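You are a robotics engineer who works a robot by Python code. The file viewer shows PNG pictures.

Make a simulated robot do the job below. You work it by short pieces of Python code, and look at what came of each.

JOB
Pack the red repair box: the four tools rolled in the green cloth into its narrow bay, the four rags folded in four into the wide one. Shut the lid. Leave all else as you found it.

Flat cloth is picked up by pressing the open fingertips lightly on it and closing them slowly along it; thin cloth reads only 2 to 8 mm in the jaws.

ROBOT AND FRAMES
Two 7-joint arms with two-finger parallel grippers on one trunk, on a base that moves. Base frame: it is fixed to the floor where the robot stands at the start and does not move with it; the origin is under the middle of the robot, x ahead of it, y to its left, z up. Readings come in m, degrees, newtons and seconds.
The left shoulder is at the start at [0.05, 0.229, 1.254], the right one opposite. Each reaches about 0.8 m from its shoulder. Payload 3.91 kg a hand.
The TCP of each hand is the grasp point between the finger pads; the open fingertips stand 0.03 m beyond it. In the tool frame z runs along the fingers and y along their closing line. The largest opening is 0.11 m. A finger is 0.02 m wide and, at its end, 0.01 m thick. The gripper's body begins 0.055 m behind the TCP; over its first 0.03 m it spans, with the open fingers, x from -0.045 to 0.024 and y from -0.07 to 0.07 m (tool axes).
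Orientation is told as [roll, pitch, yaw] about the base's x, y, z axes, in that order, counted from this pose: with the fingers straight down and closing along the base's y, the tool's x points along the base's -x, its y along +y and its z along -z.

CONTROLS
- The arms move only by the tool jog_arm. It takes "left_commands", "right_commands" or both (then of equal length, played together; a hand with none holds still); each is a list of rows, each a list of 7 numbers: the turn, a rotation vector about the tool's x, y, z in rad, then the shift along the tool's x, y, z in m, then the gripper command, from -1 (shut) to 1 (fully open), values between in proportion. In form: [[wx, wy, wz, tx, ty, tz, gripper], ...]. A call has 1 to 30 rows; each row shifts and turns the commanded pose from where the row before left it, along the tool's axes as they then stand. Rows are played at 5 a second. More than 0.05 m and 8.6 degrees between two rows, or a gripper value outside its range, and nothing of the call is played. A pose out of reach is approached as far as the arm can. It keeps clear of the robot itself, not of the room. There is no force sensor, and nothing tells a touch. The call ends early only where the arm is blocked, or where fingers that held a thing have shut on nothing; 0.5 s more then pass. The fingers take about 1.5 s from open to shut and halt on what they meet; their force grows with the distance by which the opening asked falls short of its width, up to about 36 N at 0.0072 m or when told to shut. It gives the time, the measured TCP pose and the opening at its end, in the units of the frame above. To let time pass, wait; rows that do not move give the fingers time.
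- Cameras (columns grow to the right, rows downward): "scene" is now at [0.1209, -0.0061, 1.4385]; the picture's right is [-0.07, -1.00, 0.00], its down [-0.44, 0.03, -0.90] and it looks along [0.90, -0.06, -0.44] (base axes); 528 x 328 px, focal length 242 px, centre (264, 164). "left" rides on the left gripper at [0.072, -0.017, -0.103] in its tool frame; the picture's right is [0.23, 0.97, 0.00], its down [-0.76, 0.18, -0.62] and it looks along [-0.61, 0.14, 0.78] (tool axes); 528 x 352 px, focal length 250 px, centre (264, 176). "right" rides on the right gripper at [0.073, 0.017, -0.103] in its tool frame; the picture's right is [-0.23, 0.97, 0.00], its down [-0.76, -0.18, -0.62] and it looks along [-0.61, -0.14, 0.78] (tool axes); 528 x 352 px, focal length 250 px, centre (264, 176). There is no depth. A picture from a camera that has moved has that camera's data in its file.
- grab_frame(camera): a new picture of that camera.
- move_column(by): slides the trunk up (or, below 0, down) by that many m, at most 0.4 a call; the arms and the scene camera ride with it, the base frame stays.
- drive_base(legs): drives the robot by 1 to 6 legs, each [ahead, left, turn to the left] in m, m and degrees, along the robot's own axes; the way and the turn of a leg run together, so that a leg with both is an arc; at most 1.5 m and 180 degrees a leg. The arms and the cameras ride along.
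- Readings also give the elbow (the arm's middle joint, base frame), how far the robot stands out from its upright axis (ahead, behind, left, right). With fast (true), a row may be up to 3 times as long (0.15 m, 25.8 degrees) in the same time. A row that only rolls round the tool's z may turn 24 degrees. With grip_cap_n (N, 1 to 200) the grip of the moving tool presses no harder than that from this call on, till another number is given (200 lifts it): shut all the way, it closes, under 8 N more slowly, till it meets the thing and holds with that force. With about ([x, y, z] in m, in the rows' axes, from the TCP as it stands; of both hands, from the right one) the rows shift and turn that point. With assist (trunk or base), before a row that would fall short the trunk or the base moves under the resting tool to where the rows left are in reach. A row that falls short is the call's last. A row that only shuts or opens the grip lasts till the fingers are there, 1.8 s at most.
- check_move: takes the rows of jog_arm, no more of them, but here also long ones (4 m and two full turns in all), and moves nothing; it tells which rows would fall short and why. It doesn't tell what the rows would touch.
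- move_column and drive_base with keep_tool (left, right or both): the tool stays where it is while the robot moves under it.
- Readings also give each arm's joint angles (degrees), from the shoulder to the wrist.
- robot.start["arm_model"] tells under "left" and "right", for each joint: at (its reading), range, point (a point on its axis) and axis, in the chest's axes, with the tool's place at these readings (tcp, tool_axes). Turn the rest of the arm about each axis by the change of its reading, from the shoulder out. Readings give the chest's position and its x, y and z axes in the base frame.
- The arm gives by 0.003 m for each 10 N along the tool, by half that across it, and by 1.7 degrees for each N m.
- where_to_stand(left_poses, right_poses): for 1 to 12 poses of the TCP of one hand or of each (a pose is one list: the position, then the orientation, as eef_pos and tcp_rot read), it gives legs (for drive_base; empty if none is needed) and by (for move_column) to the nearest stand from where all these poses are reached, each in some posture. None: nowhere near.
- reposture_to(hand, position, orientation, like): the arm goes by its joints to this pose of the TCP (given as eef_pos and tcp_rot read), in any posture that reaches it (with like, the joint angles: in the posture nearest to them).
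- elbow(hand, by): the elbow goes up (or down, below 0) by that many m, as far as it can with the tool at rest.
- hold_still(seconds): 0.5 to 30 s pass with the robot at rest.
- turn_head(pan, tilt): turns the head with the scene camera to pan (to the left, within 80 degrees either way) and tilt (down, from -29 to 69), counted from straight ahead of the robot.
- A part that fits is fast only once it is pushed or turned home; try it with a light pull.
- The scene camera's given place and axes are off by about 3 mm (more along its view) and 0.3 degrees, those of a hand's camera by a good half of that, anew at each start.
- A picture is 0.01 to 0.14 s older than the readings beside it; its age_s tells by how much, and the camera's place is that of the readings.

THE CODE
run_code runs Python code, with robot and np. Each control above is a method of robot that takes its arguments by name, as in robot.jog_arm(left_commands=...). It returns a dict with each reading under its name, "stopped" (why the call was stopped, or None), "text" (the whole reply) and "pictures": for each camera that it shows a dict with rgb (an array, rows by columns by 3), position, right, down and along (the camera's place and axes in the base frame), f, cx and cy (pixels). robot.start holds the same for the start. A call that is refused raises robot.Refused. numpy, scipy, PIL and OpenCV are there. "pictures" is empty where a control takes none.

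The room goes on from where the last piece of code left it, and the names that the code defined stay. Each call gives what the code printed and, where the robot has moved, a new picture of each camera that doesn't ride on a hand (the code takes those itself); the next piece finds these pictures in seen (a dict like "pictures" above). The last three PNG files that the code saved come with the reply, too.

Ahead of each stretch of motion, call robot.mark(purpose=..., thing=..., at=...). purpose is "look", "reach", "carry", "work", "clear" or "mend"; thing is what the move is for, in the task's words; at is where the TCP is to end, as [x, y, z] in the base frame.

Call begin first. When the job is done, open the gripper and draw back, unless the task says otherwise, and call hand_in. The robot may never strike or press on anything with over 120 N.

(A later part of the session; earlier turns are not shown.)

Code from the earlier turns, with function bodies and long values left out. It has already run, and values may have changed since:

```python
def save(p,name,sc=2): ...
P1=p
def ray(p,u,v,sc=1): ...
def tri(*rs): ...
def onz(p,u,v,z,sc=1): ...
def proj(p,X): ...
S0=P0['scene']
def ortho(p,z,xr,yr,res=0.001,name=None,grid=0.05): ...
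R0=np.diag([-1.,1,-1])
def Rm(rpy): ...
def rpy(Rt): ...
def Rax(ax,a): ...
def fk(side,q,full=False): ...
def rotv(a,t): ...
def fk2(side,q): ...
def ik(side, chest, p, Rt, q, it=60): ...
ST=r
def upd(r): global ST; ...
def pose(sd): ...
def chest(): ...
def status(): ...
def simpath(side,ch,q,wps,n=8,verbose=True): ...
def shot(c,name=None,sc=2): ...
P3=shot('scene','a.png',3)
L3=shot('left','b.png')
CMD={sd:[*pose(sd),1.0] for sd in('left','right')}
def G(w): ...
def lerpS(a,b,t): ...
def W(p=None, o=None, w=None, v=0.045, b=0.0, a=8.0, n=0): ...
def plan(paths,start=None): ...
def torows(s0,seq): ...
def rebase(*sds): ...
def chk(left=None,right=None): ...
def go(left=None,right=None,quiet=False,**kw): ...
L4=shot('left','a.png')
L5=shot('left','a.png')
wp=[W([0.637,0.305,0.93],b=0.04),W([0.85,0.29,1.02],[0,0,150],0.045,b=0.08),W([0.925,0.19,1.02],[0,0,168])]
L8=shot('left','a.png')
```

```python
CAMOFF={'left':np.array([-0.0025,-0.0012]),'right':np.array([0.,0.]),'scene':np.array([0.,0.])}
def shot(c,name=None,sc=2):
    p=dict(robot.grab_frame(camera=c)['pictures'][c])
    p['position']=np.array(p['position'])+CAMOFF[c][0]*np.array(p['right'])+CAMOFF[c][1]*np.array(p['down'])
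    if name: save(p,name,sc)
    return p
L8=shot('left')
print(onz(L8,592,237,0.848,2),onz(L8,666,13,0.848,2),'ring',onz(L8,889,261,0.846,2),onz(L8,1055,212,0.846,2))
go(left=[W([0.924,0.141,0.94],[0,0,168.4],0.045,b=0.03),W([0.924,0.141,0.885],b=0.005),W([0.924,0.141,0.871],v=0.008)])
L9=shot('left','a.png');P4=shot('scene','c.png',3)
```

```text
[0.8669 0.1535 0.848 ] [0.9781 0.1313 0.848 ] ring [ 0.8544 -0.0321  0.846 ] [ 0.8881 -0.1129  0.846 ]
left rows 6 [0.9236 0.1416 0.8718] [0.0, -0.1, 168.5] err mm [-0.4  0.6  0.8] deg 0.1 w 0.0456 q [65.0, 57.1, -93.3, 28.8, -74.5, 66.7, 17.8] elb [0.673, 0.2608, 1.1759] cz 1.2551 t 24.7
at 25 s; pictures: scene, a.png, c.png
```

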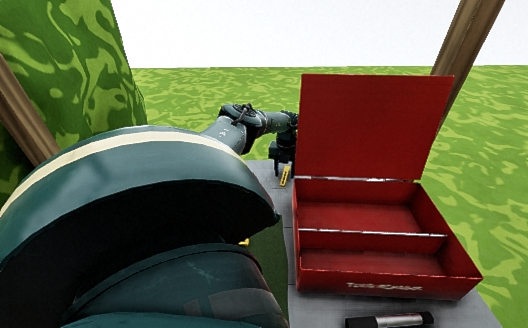

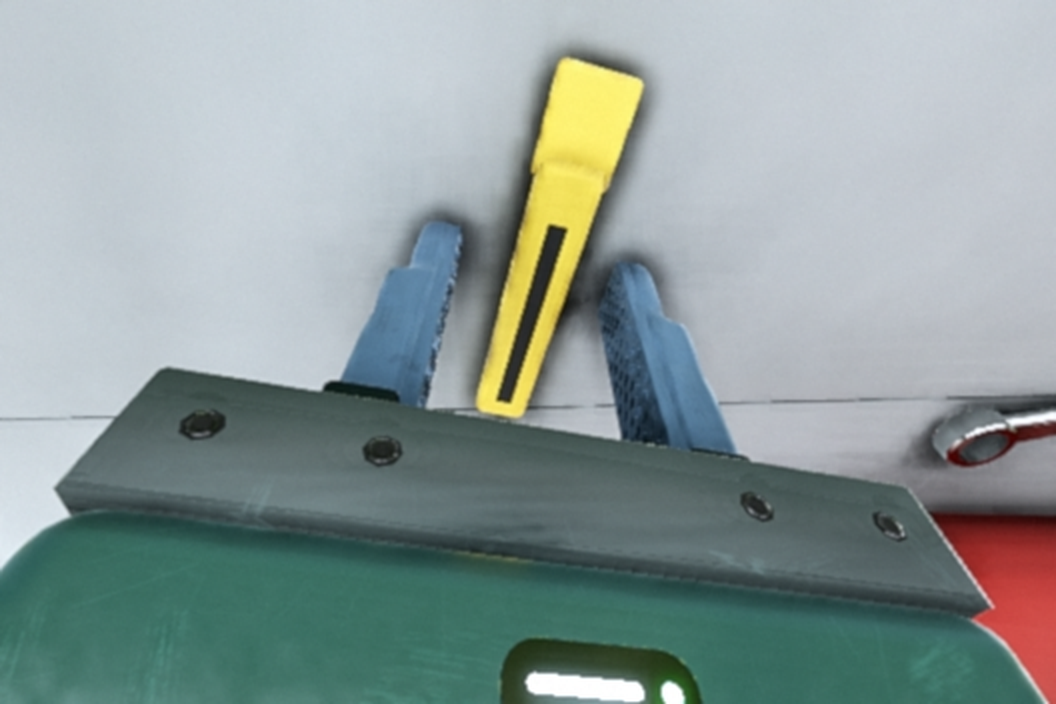

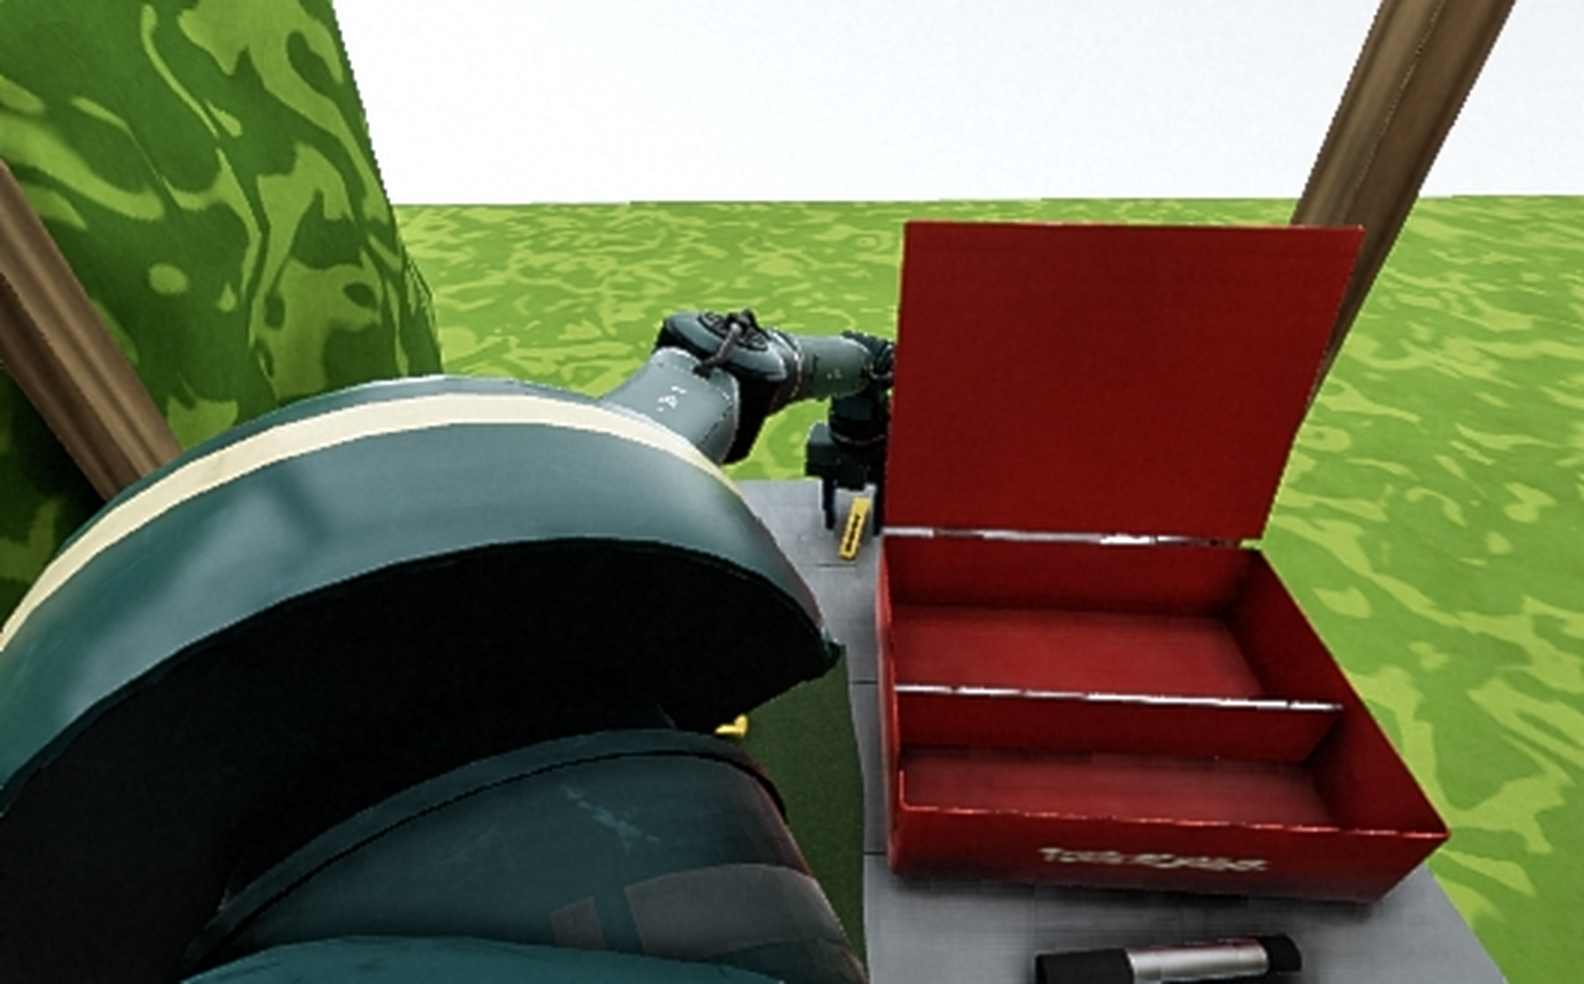

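```python
print('ring',tri(ray(L8,889,261,2),ray(L9,977,443,2)))
print('cutB cap corner',tri(ray(L8,648,8,2),ray(L9,563,57,2)),tri(ray(L8,688,18,2),ray(L9,645,81,2)),'groove',tri(ray(L8,638,103,2),ray(L9,557,227,2)))
go(left=[W(w=0.0)])
print(ST['left_grip_width'])
robot.mark(purpose="carry",thing="tool (second yellow cutter)",at=[0.637,0.277,0.884])
if ST['left_grip_width']>0.01:
    go(left=[W([0.922,0.150,0.92],b=0.03),W([0.87,0.25,0.93],[0,0,145],b=0.06),W([0.637,0.277,0.925],[0,0,91],b=0.03),W([0.637,0.277,0.895],b=0.004),W([0.637,0.277,0.887],v=0.008)])
L10=shot('left','a.png')
```

```text
ring (array([ 0.8532, -0.0335,  0.844 ]), [0.0002, 0.0002])
cutB cap corner (array([0.9785, 0.1369, 0.8348]), [0.0006, 0.0006]) (array([0.9757, 0.119 , 0.8451]), [0.0011, 0.0011]) groove (array([0.9394, 0.1368, 0.8458]), [0.0008, 0.0008])
left rows 1 [0.9236 0.1416 0.872 ] [0.0, 0.0, 168.5] err mm [-0.4  0.6  1. ] deg 0.1 w 0.017 q [65.1, 57.1, -93.3, 28.9, -74.5, 66.7, 17.8] elb [0.673, 0.2608, 1.1759] cz 1.2551 t 26.0
0.017
left rows 12 [0.636  0.2771 0.8879] [-0.1, 0.0, 91.0] err mm [-1.   0.1  0.9] deg 0.1 w 0.017 q [59.4, 107.5, -107.5, 125.2, -113.5, 47.3, -3.0] elb [0.6019, 0.4909, 1.287] cz 1.2539 t 28.9
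at 29 s; pictures: scene, a.png
```

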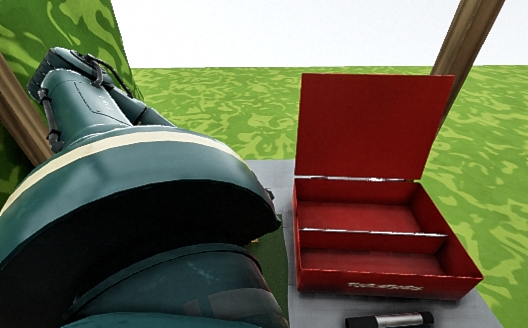

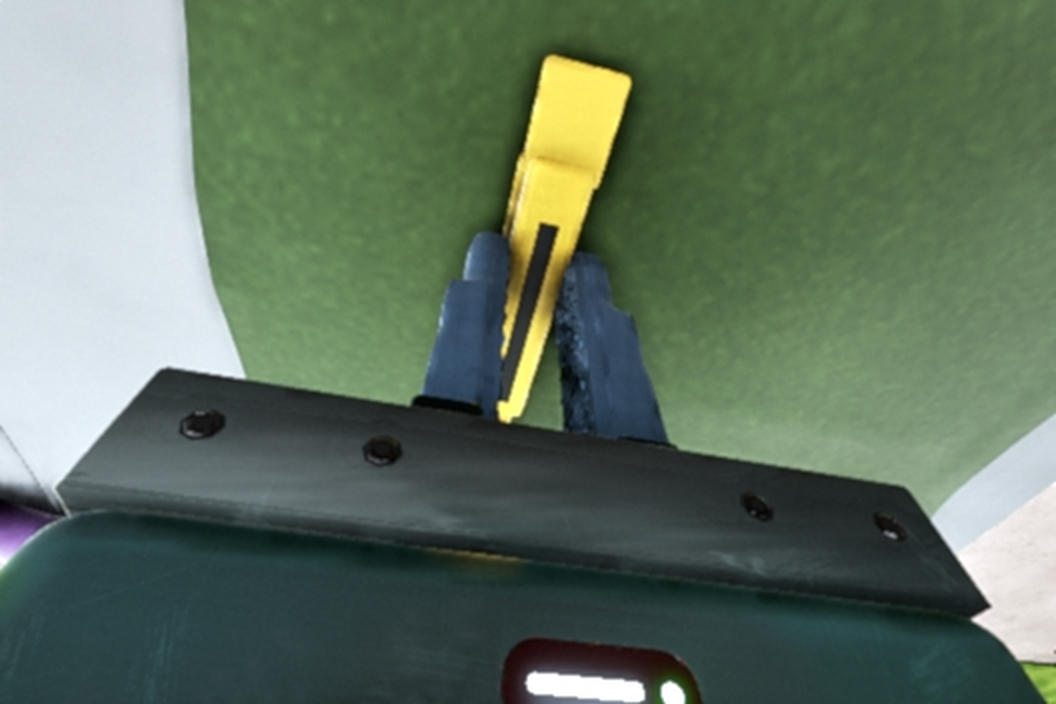

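```python
go(left=[W([0.637,0.277,0.883],v=0.008)],quiet=True)
robot.mark(purpose="clear",thing="tool (second yellow cutter)",at=[0.637,0.277,0.93])
go(left=[W(w=0.036)])
TZ=0.840
def handpts(side,w):
    P=[]
    def box(x,y,z,n=5):
        g=np.stack(np.meshgrid(np.linspace(*x,n),np.linspace(*y,n),np.linspace(*z,n)),-1).reshape(-1,3);P.append(g)
    for s_ in(-1,1):
        box((-0.01,0.01),(s_*w/2,s_*(w/2+0.01)),(0.005,0.03),3);box((-0.01,0.01),(s_*w/2,s_*(w/2+0.016)),(-0.055,0.005),3)
    hw=max(0.06,w/2+0.016)
    box((-0.045,0.024),(-hw,hw),(-0.085,-0.055));box((-0.045,0.035),(-0.06,0.06),(-0.115,-0.085))
    cy=-0.017 if side=='left' else 0.017
    box((0.05,0.10),(cy-0.025,cy+0.025),(-0.135,-0.085),3)
    for z in np.linspace(-0.225,-0.115,6): P.append(np.array([[0.04*np.cos(a),0.04*np.sin(a),z] for a in np.linspace(0,6.28,13)]))
    return np.vstack(P)
BY=-1.6 # box yaw
BOXC=np.array([0.661,-0.066,0.8875]);BOXH=np.array([0.145,0.186,0.0475])
def dbox(X,c,Rb,h):
    d=np.abs((X-c)@Rb)-h;return np.linalg.norm(np.maximum(d,0),axis=-1)+np.minimum(d.max(-1),0)
RB=Rax('z',BY);RL=RB@Rax('y',13.5);LIDC=np.array([0.838,-0.072,1.083]);LIDH=np.array([0.003,0.186,0.147])
def dobs(X): return np.minimum(dbox(X,BOXC,RB,BOXH),dbox(X,LIDC,RL,LIDH))
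def orient(h,tilt,roll=0):
    # fingers point toward heading h, tilted from vertical; camera on top
    return Rax('z',h-180)@Rax('y',tilt)@Rax('z',roll)@R0
def tcp(tip,Rt,d=0.03): return np.array(tip,float)-Rt[:,2]*d
ring=np.array([0.8535,-0.033,0.844])
for h in(-98,-103,-108,-113):
  for tilt in(50,56,62):
    Rt=orient(h,tilt);tip=ring+0.004*np.array([np.cos(np.radians(h)),np.sin(np.radians(h)),0]);tip[2]=TZ+0.001+0.01*np.sin(np.radians(tilt))
    p=tcp(tip,Rt);X=p+handpts('left',0.04)@Rt.T
    out=[]
    for cz in(1.254,1.15):
        ch=chest();ch[2]=cz
        q,e=simpath('left',ch,ST['left_joint angles'],[(p+[0,0.2,0.05],Rt),(p,Rt)],verbose=False)
        q,e,pts=ik('left',ch,p,Rt,q);fa=np.linspace(pts[3],pts[5],20)
        out.append('cz %.2f e %.3f j4 %.0f fa %.3f elb %s'%(cz,e,q[3],dobs(fa).min()-0.04,pts[3].round(2)))
    print(h,tilt,rpy(Rt),'hand clr %.3f'%dobs(X).min(),'body zmin %.3f'%(X[108:,2].min()-TZ),out)
```

```text
left rows 1 [0.6363 0.2771 0.8839] [-0.2, 0.1, 91.1] err mm [-0.7  0.1  0.9] deg 0.2 w 0.036 q [59.2, 106.9, -107.9, 124.7, -114.0, 46.6, -2.5] elb [0.6039, 0.489, 1.2852] cz 1.2539 t 30.1
-98 50 [-0. 50. 82.] hand clr -0.008 body zmin 0.029 ['cz 1.25 e 0.000 j4 39 fa -0.004 elb [0.67 0.24 1.18]', 'cz 1.15 e 0.000 j4 59 fa 0.005 elb [0.68 0.31 1.13]']
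-98 56 [ 0. 56. 82.] hand clr -0.007 body zmin 0.020 ['cz 1.25 e 0.000 j4 34 fa 0.007 elb [0.67 0.24 1.17]', 'cz 1.15 e 0.000 j4 58 fa 0.017 elb [0.68 0.31 1.13]']
-98 62 [-0. 62. 82.] hand clr -0.006 body zmin 0.010 ['cz 1.25 e 0.000 j4 27 fa 0.017 elb [0.66 0.23 1.14]', 'cz 1.15 e 0.000 j4 56 fa 0.028 elb [0.68 0.3  1.13]']
-103 50 [ 0. 50. 77.] hand clr -0.003 body zmin 0.029 ['cz 1.25 e 0.000 j4 29 fa -0.004 elb [0.66 0.23 1.16]', 'cz 1.15 e 0.000 j4 53 fa 0.009 elb [0.68 0.3  1.12]']
-103 56 [-0. 56. 77.] hand clr -0.002 body zmin 0.020 ['cz 1.25 e 0.000 j4 19 fa 0.005 elb [0.65 0.22 1.14]', 'cz 1.15 e 0.000 j4 51 fa 0.021 elb [0.68 0.3  1.12]']
-103 62 [ 0. 62. 77.] hand clr -0.000 body zmin 0.010 ['cz 1.25 e 0.005 j4 8 fa 0.014 elb [0.64 0.22 1.1 ]', 'cz 1.15 e 0.000 j4 48 fa 0.031 elb [0.68 0.28 1.12]']
-108 50 [ 0. 50. 72.] hand clr 0.002 body zmin 0.029 ['cz 1.25 e 0.002 j4 8 fa -0.010 elb [0.64 0.2  1.12]', 'cz 1.15 e 0.000 j4 46 fa 0.010 elb [0.68 0.28 1.11]']
-108 56 [-0. 56. 72.] hand clr 0.004 body zmin 0.020 ['cz 1.25 e 0.036 j4 11 fa -0.004 elb [0.63 0.21 1.1 ]', 'cz 1.15 e 0.000 j4 43 fa 0.022 elb [0.68 0.28 1.11]']
-108 62 [-0. 62. 72.] hand clr 0.006 body zmin 0.010 ['cz 1.25 e 0.025 j4 18 fa 0.011 elb [0.63 0.21 1.1 ]', 'cz 1.15 e 0.000 j4 38 fa 0.029 elb [0.68 0.27 1.1 ]']
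-113 50 [ 0. 50. 67.] hand clr 0.007 body zmin 0.029 ['cz 1.25 e 0.063 j4 13 fa -0.026 elb [0.63 0.19 1.1 ]', 'cz 1.15 e 0.000 j4 37 fa 0.008 elb [0.68 0.26 1.1 ]']
-113 56 [ 0. 56. 67.] hand clr 0.010 body zmin 0.020 ['cz 1.25 e 0.022 j4 20 fa -0.001 elb [0.64 0.21 1.11]', 'cz 1.15 e 0.000 j4 32 fa 0.018 elb [0.68 0.25 1.1 ]']
-113 62 [ 0. 62. 67.] hand clr 0.012 body zmin 0.010 ['cz 1.25 e 0.031 j4 20 fa 0.010 elb [0.63 0.21 1.1 ]', 'cz 1.15 e 0.000 j4 24 fa 0.022 elb [0.67 0.24 1.08]']
at 30 s; pictures: scene
```

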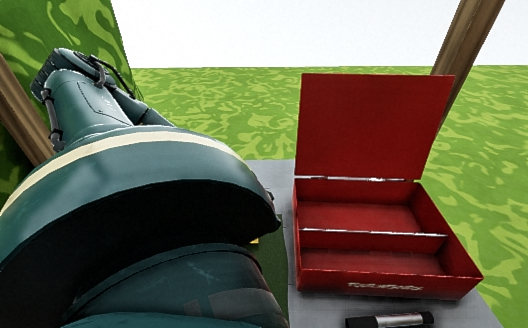

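```python
# body half width from own camera
pL,RtL=pose('left');Lx=shot('left')
for u,v in((160,368),(905,486),(57,487),(989,606)):
    o,d=ray(Lx,u,v,2);o=RtL.T@(o-pL);d=RtL.T@d;print((o+d*(0.024-o[0])/d[0]).round(4))
RW=orient(-109,58)
pre=tcp([0.905,0.11,1.02],RW)
wp=[W([0.637,0.277,0.94],b=0.04),W([0.80,0.24,1.04],orient(-100,30),0.045,b=0.08),W(pre,RW)]
r=chk(left=wp)
```

```text
[ 0.024  -0.0533 -0.0552]
[ 0.024   0.0531 -0.055 ]
[ 0.024  -0.0531 -0.0728]
[ 0.024   0.053  -0.0731]
rows 10 | every row is in reach
at 30 s; pictures: scene
```

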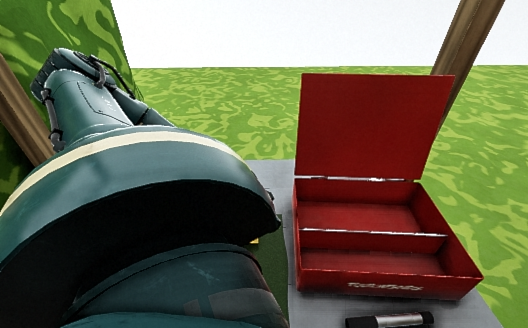

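```python
def clear(left=None,right=None):
    paths={k:v for k,v in(('left',left),('right',right)) if v}
    s0,seq=plan(paths)
    for sd in paths:
        d=[];zb=[];zt=[]
        for s_ in seq:
            p,Rt,g=s_[sd];X=p+handpts(sd,(g+1)*0.055)@Rt.T;d.append(dobs(X).min());zb.append(X[108:,2].min()-TZ);zt.append(X[:108,2].min()-TZ)
        print(sd,'box clr %.3f at row %d/%d'%(min(d),np.argmin(d),len(d)),'body over table %.3f'%min(zb),'tips %.4f'%min(zt))
    return None
clear(left=wp)
robot.mark(purpose="reach",thing="tool (spanner behind the box)",at=[0.868,-0.012,0.865])
go(left=wp)
L11=shot('left','a.png')
ortho(L11,0.844,(0.7,1.1),(-0.35,0.25),res=0.0005,name='b.png');
```

```text
left box clr 0.030 at row 8/10 body over table 0.138 tips 0.0534
left rows 10 [0.9126 0.1336 1.0368] [-0.1, 57.8, 70.7] err mm [-0.7 -0.5  0.9] deg 0.3 w 0.0446 q [73.5, 71.1, -102.9, 25.4, -8.7, 87.2, -108.1] elb [0.6782, 0.327, 1.2159] cz 1.2543 t 32.7
at 33 s; pictures: scene, a.png, b.png
```

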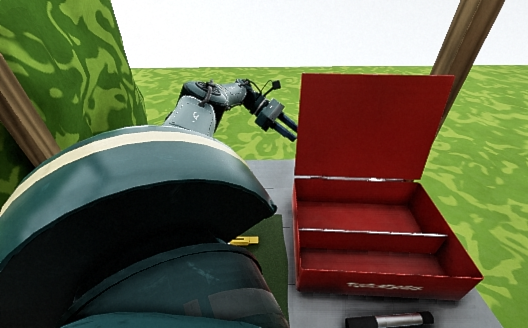

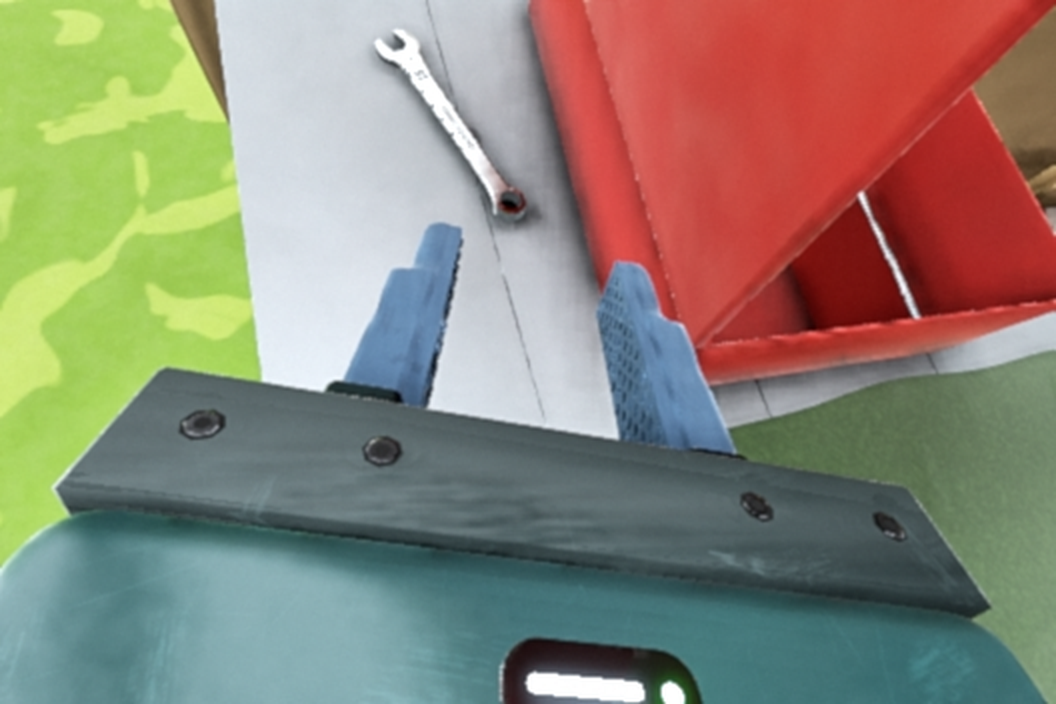

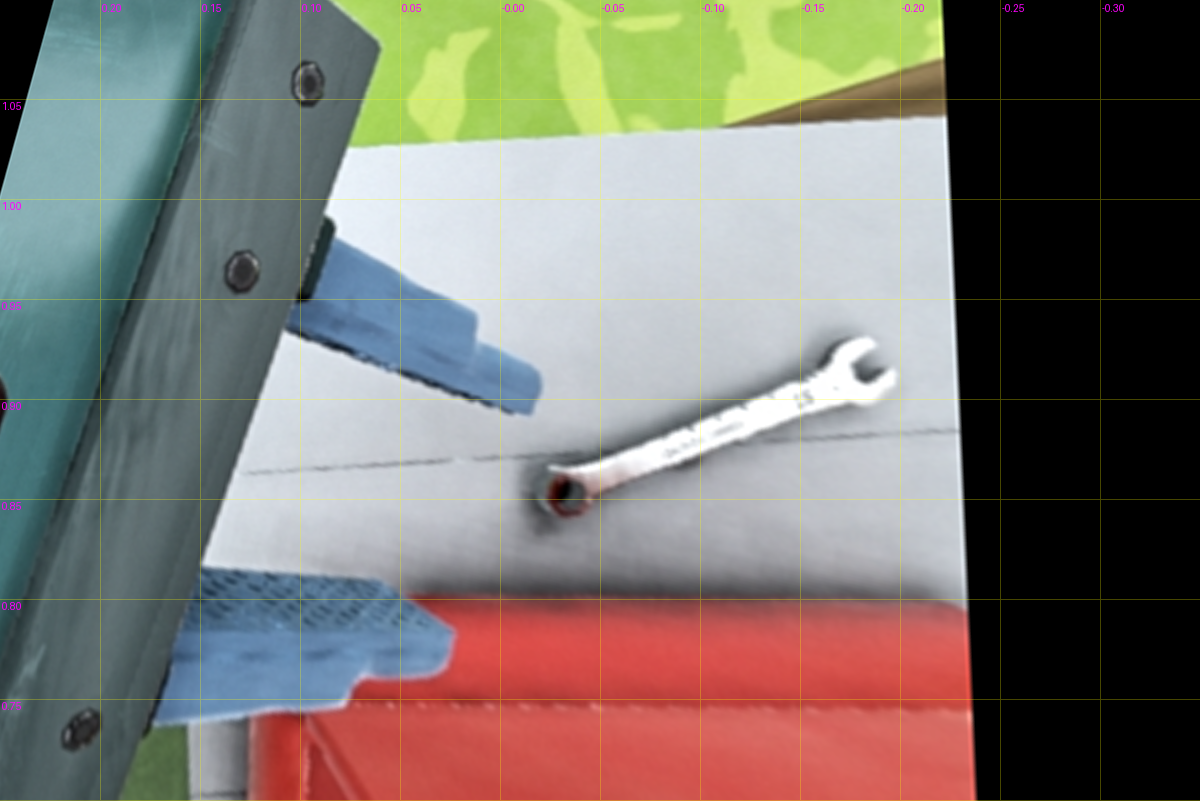

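```python
r=robot.move_column(by=-0.12);upd(r);rebase();status()
RW=orient(-106,58);hd=np.array([np.cos(np.radians(-106)),np.sin(np.radians(-106)),0]);lat=np.array([-hd[1],hd[0],0])
ring=np.array([0.854,-0.033,0.844])
tipG=ring+0.008*hd+0.004*lat;tipG[2]=TZ+0.0085
wp1=[W(tcp(tipG-0.05*hd+[0.006,0,0.025],RW),RW,0.045,v=0.03)]
wp2=[W(tcp(tipG+[0,0,0.008],RW),RW,v=0.025,b=0.005),W(tcp(tipG,RW),v=0.006)]
clear(left=wp1+wp2);chk(left=wp1+wp2)
go(left=wp1)
def faclr(sd='left'):
    a,b,pts,_=fk2(sd,ST[sd+'_joint angles']);ch=chest();pts=pts@Rax('z',ch[3]).T+ch[:3];print('forearm clr',round(dobs(np.linspace(pts[3],pts[5],30)).min()-0.04,3),'wrist',pts[5].round(3))
faclr()
L12=shot('left','a.png');P4=shot('scene','c.png',3)
print(onz(L12,0,0,0.844))
```

```text
left [0.9128, 0.1343, 0.9171] [-0.1, 57.7, 70.8] w 0.0446 q [75.7, 71.2, -108.0, 25.9, -5.8, 86.8, -108.7] elb [0.679, 0.3269, 1.1001]
right [0.1505, -0.0764, 1.2076] [0.0, 0.0, -60.8] w 0.11 q [116.2, 38.0, -59.8, 119.3, -45.1, 115.4, -81.9] elb [-0.0689, -0.2261, 1.256]
base [0.1492, 0.2166, -60.6] chest [0.1492, 0.2135, 1.1348] t 34.8 stopped None
left box clr 0.006 at row 7/8 body over table 0.015 tips 0.0000
rows 8 | every row is in reach
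left rows 4 [0.8823 0.0307 0.8892] [0.2, 58.2, 74.2] err mm [-0.1 -0.  -0.2] deg 0.2 w 0.0446 q [76.5, 69.3, -106.0, 43.8, -7.6, 65.3, -102.6] elb [0.6801, 0.3169, 1.0999] cz 1.1349 t 36.1
forearm clr 0.066 wrist [0.926 0.183 0.988]
[ 1.0423 -0.1256  0.844 ]
at 36 s; pictures: scene, a.png, c.png
```

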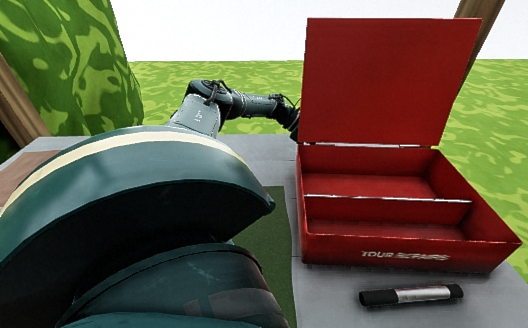

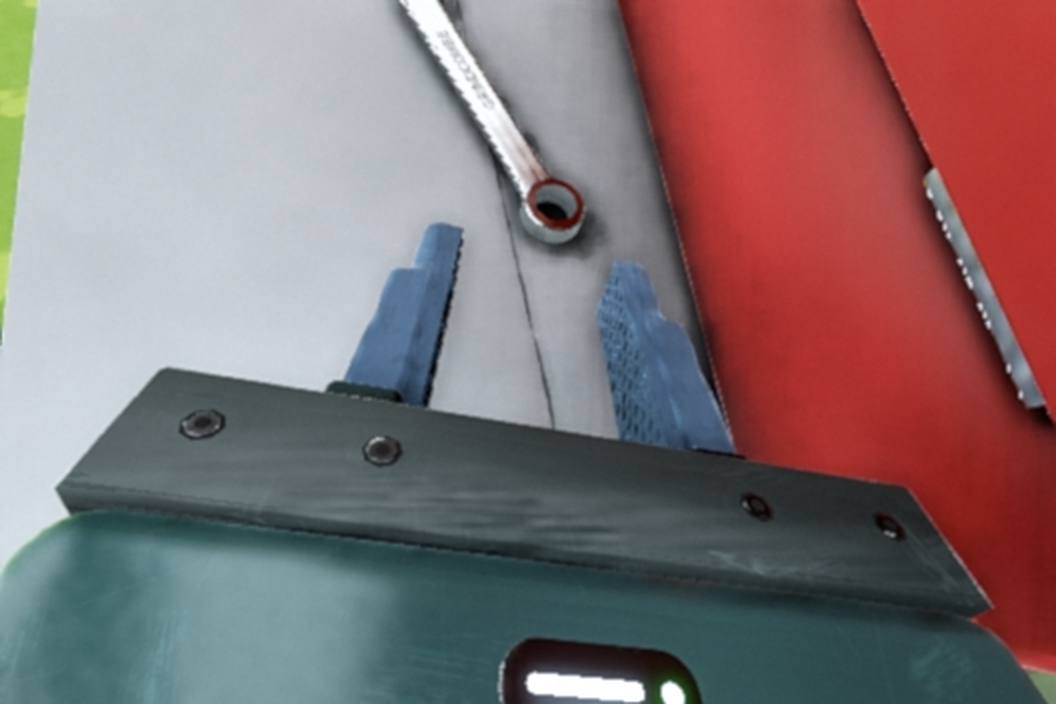

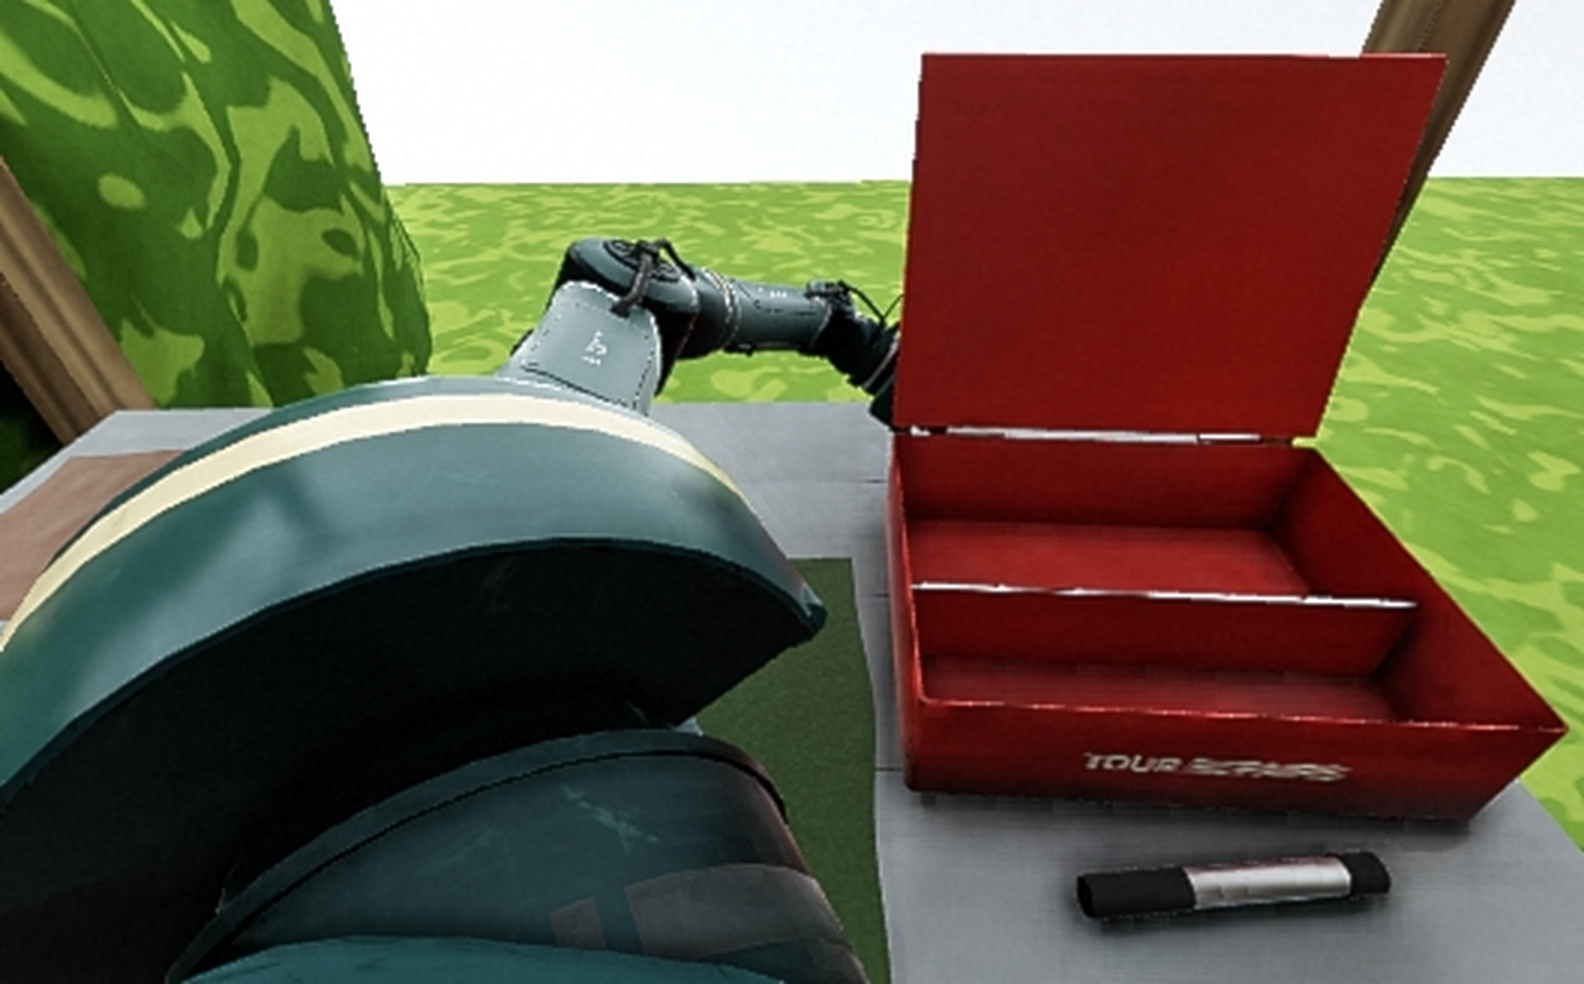

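```python
print(tri(ray(L12,555,202,2),ray(L11,511,201,2),ray(L8,889,261,2)),onz(L12,555,202,0.848,2))
ring=onz(L12,555,202,0.848,2)
tipG=ring+0.009*hd+0.004*lat;tipG[2]=TZ+0.0085
wp2=[W(tcp(tipG+[0,0,0.008],RW),RW,v=0.025,b=0.005),W(tcp(tipG,RW),v=0.006)]
go(left=wp2);faclr()
L13=shot('left','a.png')
```

```text
(array([ 0.8498, -0.0407,  0.8367]), [0.0026, 0.0018, 0.0009]) [ 0.8539 -0.0361  0.848 ]
left rows 4 [ 0.8634 -0.0217  0.8654] [0.0, 58.3, 74.0] err mm [ 1.1 -0.3  1. ] deg 0.3 w 0.0446 q [73.8, 63.6, -104.4, 44.1, -6.7, 59.1, -102.2] elb [0.68, 0.2881, 1.0871] cz 1.1349 t 37.2
forearm clr 0.02 wrist [0.907 0.131 0.965]
at 37 s; pictures: scene, a.png
```

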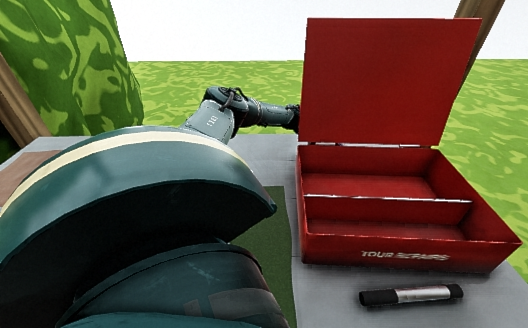

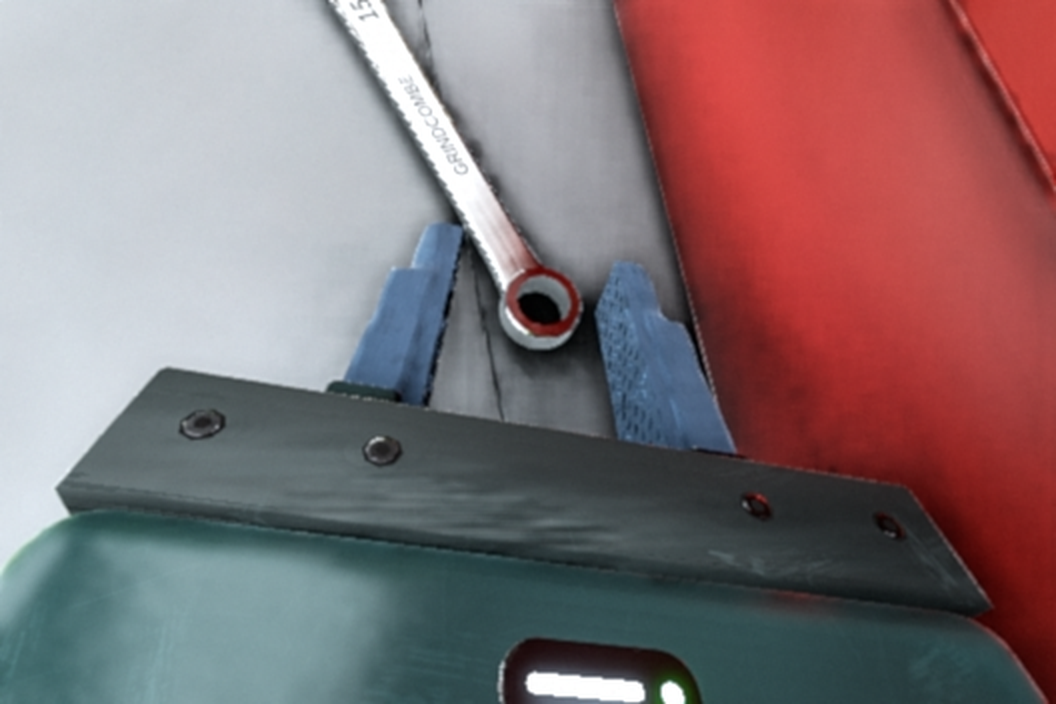

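```python
go(left=[W(w=0.0)],grip_cap_n=200)
L14=shot('left','a.png')
```

```text
left rows 1 [ 0.8633 -0.0217  0.8643] [-0.1, 58.3, 74.0] err mm [ 1.  -0.3 -0.1] deg 0.3 w 0.0242 q [73.7, 63.6, -104.4, 44.0, -6.7, 59.1, -102.3] elb [0.68, 0.2881, 1.0871] cz 1.1349 t 38.0
at 38 s; pictures: scene, a.png
```

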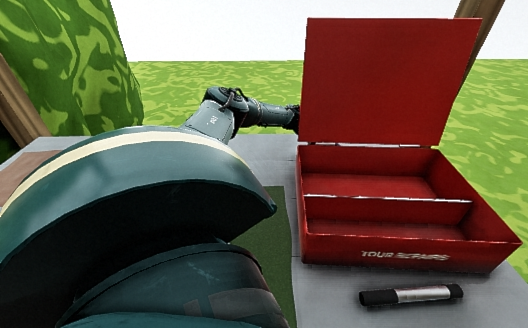

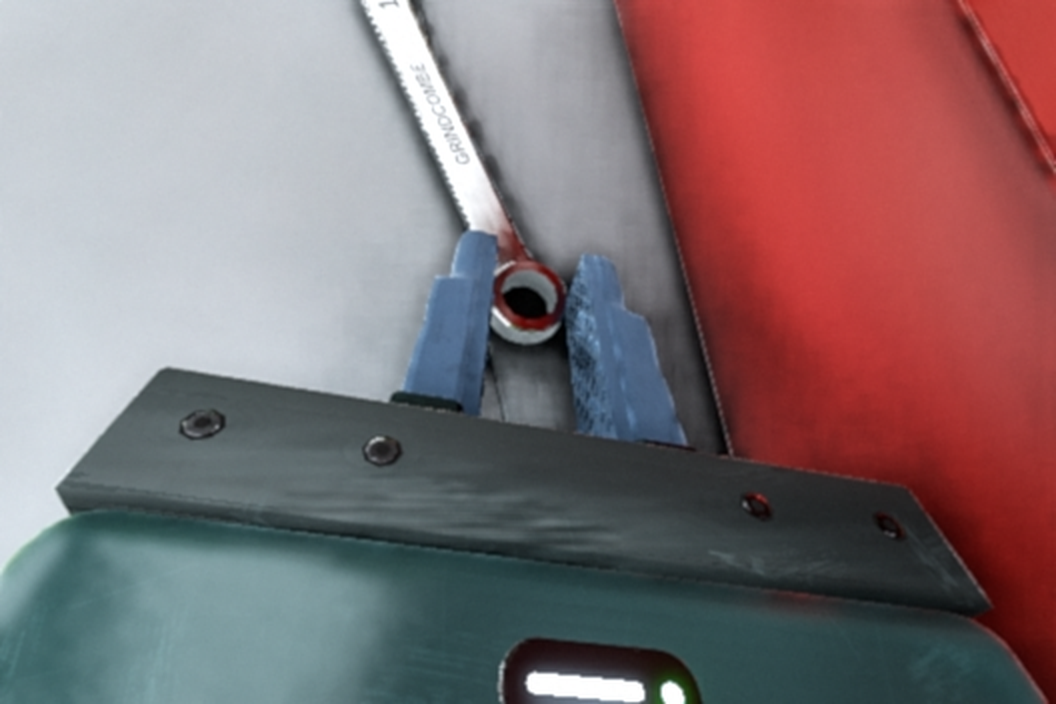

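```python
robot.mark(purpose="carry",thing="tool (spanner)",at=[0.61,0.39,0.872])
p=CMD['left'][0].copy()
wp=[W(p+[0.008,0.04,0.008],v=0.02,b=0.02),W(p+[0.005,0.27,0.02],v=0.035)]
clear(left=wp);chk(left=wp)
go(left=wp)
L15=shot('left','a.png');P4=shot('scene','c.png',3)
```

```text
left box clr 0.008 at row 0/9 body over table 0.019 tips 0.0037
rows 9 | every row is in reach
left rows 9 [0.8669 0.249  0.8837] [0.6, 58.3, 74.6] err mm [-0.4  0.4 -0.7] deg 0.4 w 0.0239 q [66.9, 91.3, -109.0, 48.6, 0.2, 80.2, -118.7] elb [0.6471, 0.4291, 1.1241] cz 1.1343 t 40.3
at 40 s; pictures: scene, a.png, c.png
```

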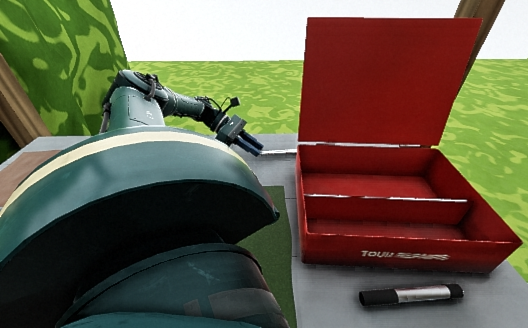

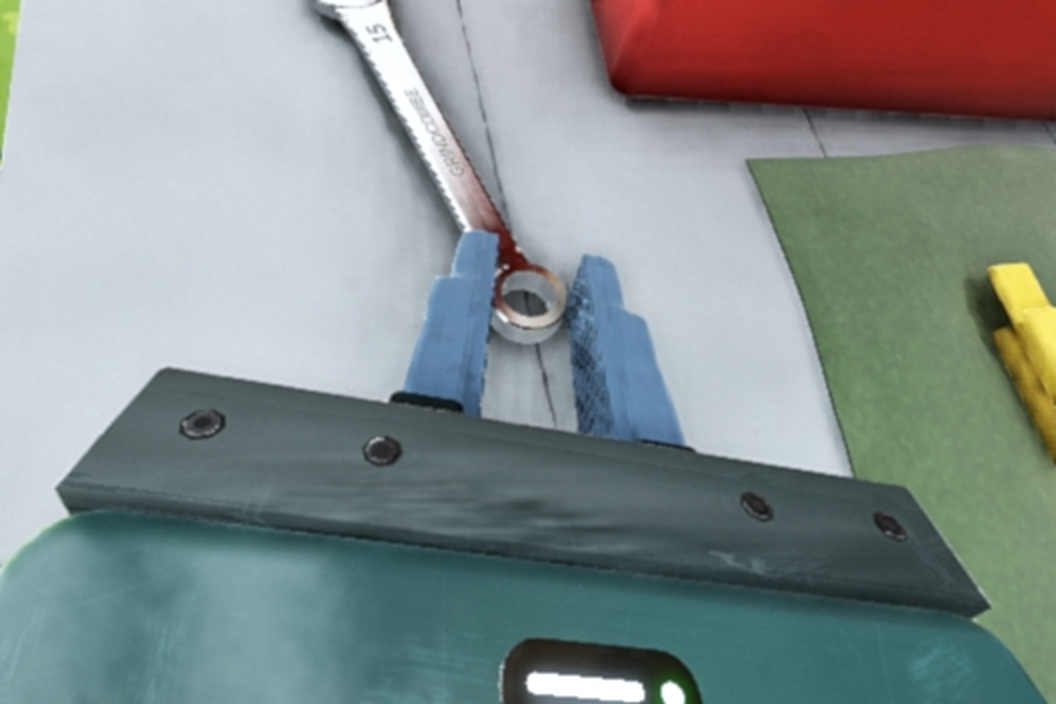

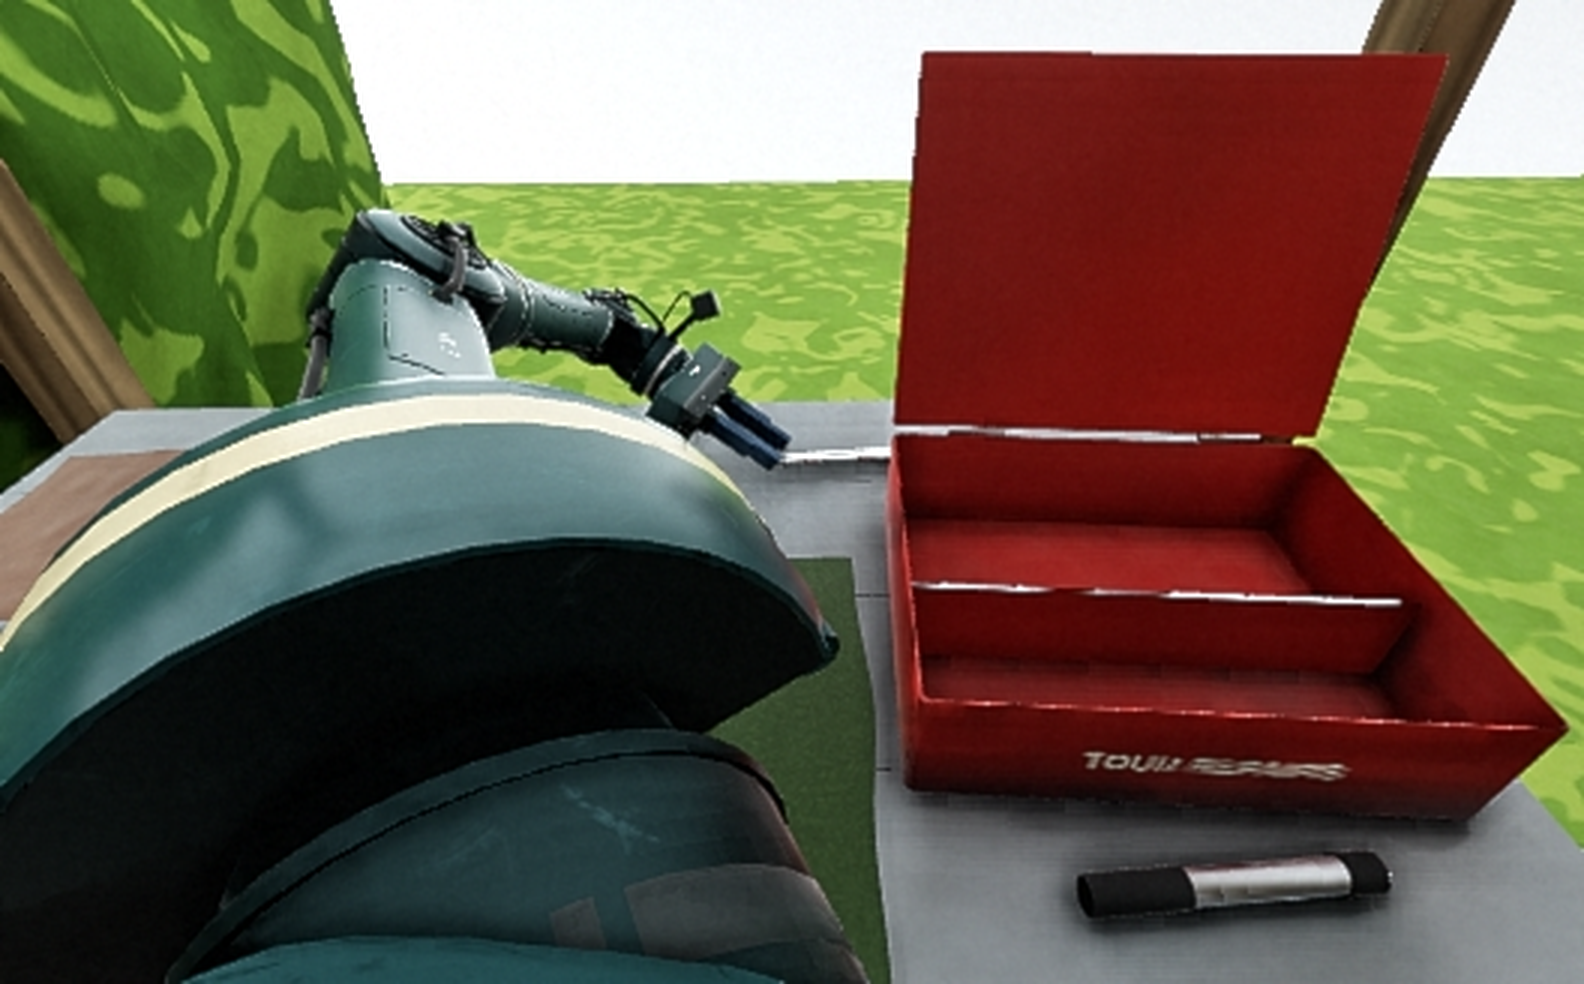

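```python
p=CMD['left'][0].copy()
go(left=[W([p[0]-0.005,p[1]+0.08,0.872],v=0.03,b=0.006),W([p[0]-0.005,p[1]+0.085,0.8655],v=0.008),W(w=0.045)])
robot.mark(purpose="reach",thing="tool (spanner), at its middle",at=[0.88,0.245,0.871])
wp=[W([0.87,0.33,0.91],orient(-102,48),b=0.02),W([0.878,0.25,0.94],[0,0,104])]
clear(left=wp);chk(left=wp)
go(left=wp)
L16=shot('left','a.png')
ortho(L16,0.845,(0.72,1.02),(0.05,0.45),res=0.0004,name='b.png',grid=0.02);
```

```text
left rows 5 [0.8614 0.3334 0.8646] [0.0, 58.3, 74.1] err mm [-0.9 -0.2 -0.9] deg 0.3 w 0.045 q [53.3, 87.7, -120.4, 33.5, 21.0, 94.1, -131.9] elb [0.651, 0.4199, 1.108] cz 1.1343 t 41.7
left box clr 0.061 at row 8/9 body over table 0.054 tips 0.0280
rows 9 | every row is in reach
left rows 9 [0.8774 0.2501 0.9386] [0.0, 0.1, 104.3] err mm [-0.6  0.1 -1.4] deg 0.3 w 0.045 q [42.8, 95.4, -49.2, 75.9, -84.5, 84.8, -33.5] elb [0.6431, 0.4359, 1.1539] cz 1.1343 t 44.0
at 44 s; pictures: scene, a.png, b.png
```

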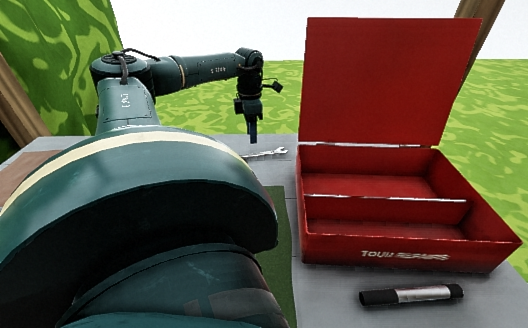

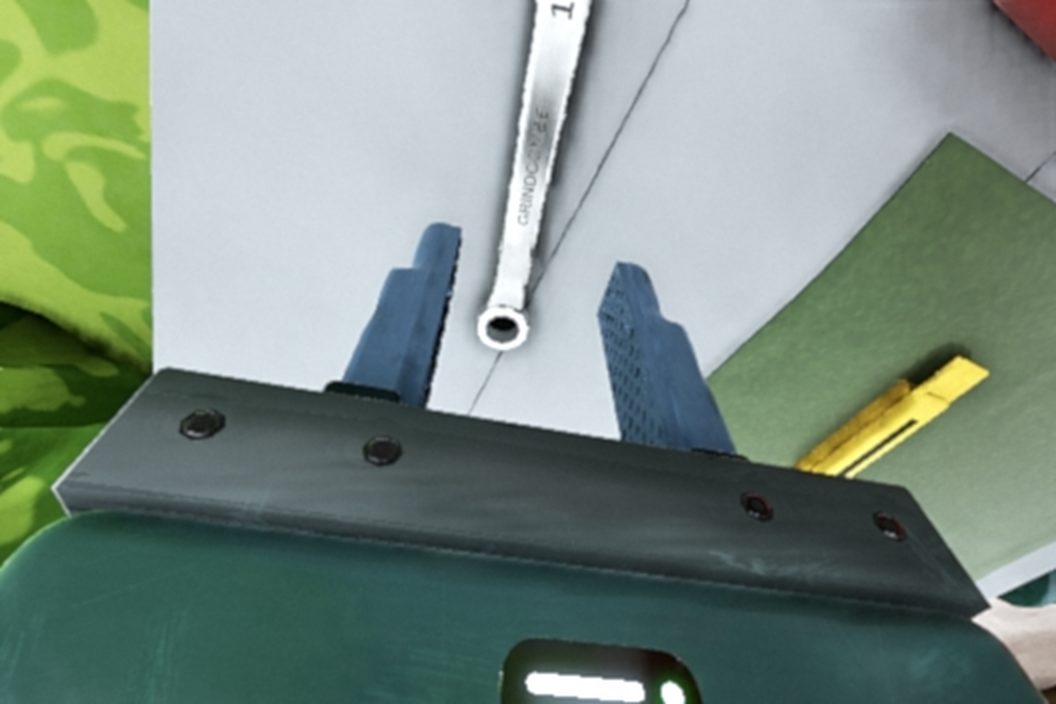

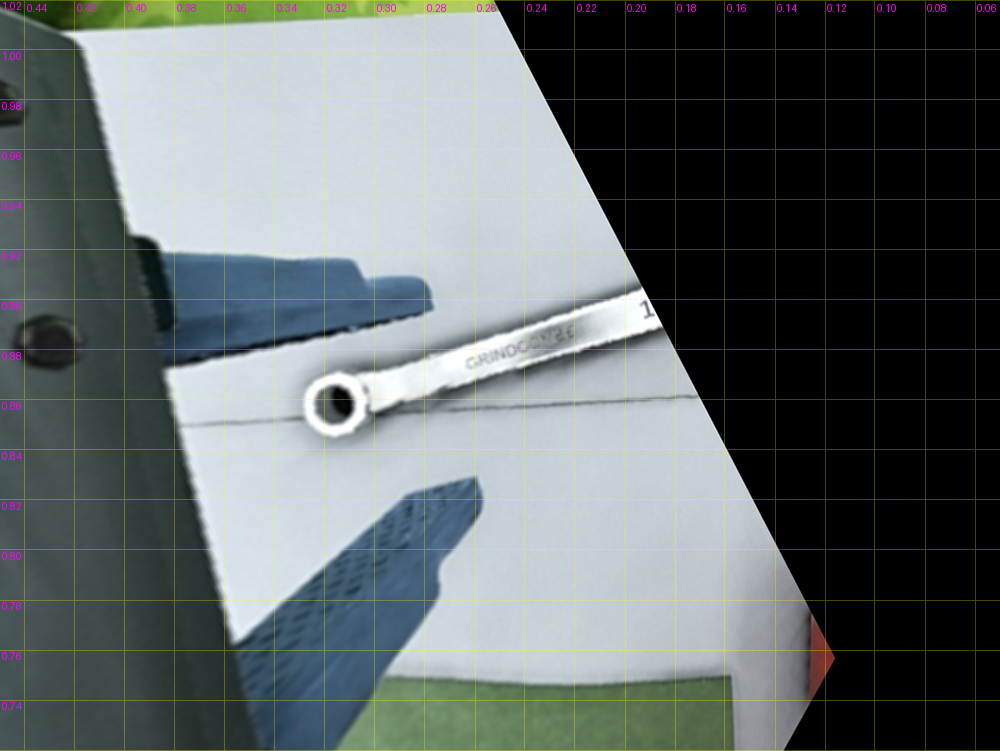

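```python
go(left=[W([0.882,0.237,0.885],[0,0,107],0.04,b=0.005),W([0.882,0.237,0.870],v=0.008),W(w=0.0)])
if ST['left_grip_width']>0.008:
    robot.mark(purpose="carry",thing="tool (spanner)",at=[0.602,0.292,0.873])
    wp=[W([0.88,0.255,0.915],b=0.03),W([0.80,0.292,0.92],[0,0,98],b=0.04),W([0.602,0.292,0.92],[0,0,91],b=0.02),W([0.602,0.292,0.882],b=0.004),W([0.602,0.292,0.874],v=0.008)]
    chk(left=wp)
L17=shot('left','a.png')
```

```text
left rows 5 [0.8814 0.2367 0.8693] [0.0, 0.1, 107.1] err mm [-0.6 -0.3 -0.7] deg 0.1 w 0.0146 q [38.6, 89.9, -53.0, 72.4, -85.6, 76.2, -30.5] elb [0.6519, 0.4191, 1.1293] cz 1.1343 t 45.9
rows 9 | every row is in reach
at 46 s; pictures: scene, a.png
```

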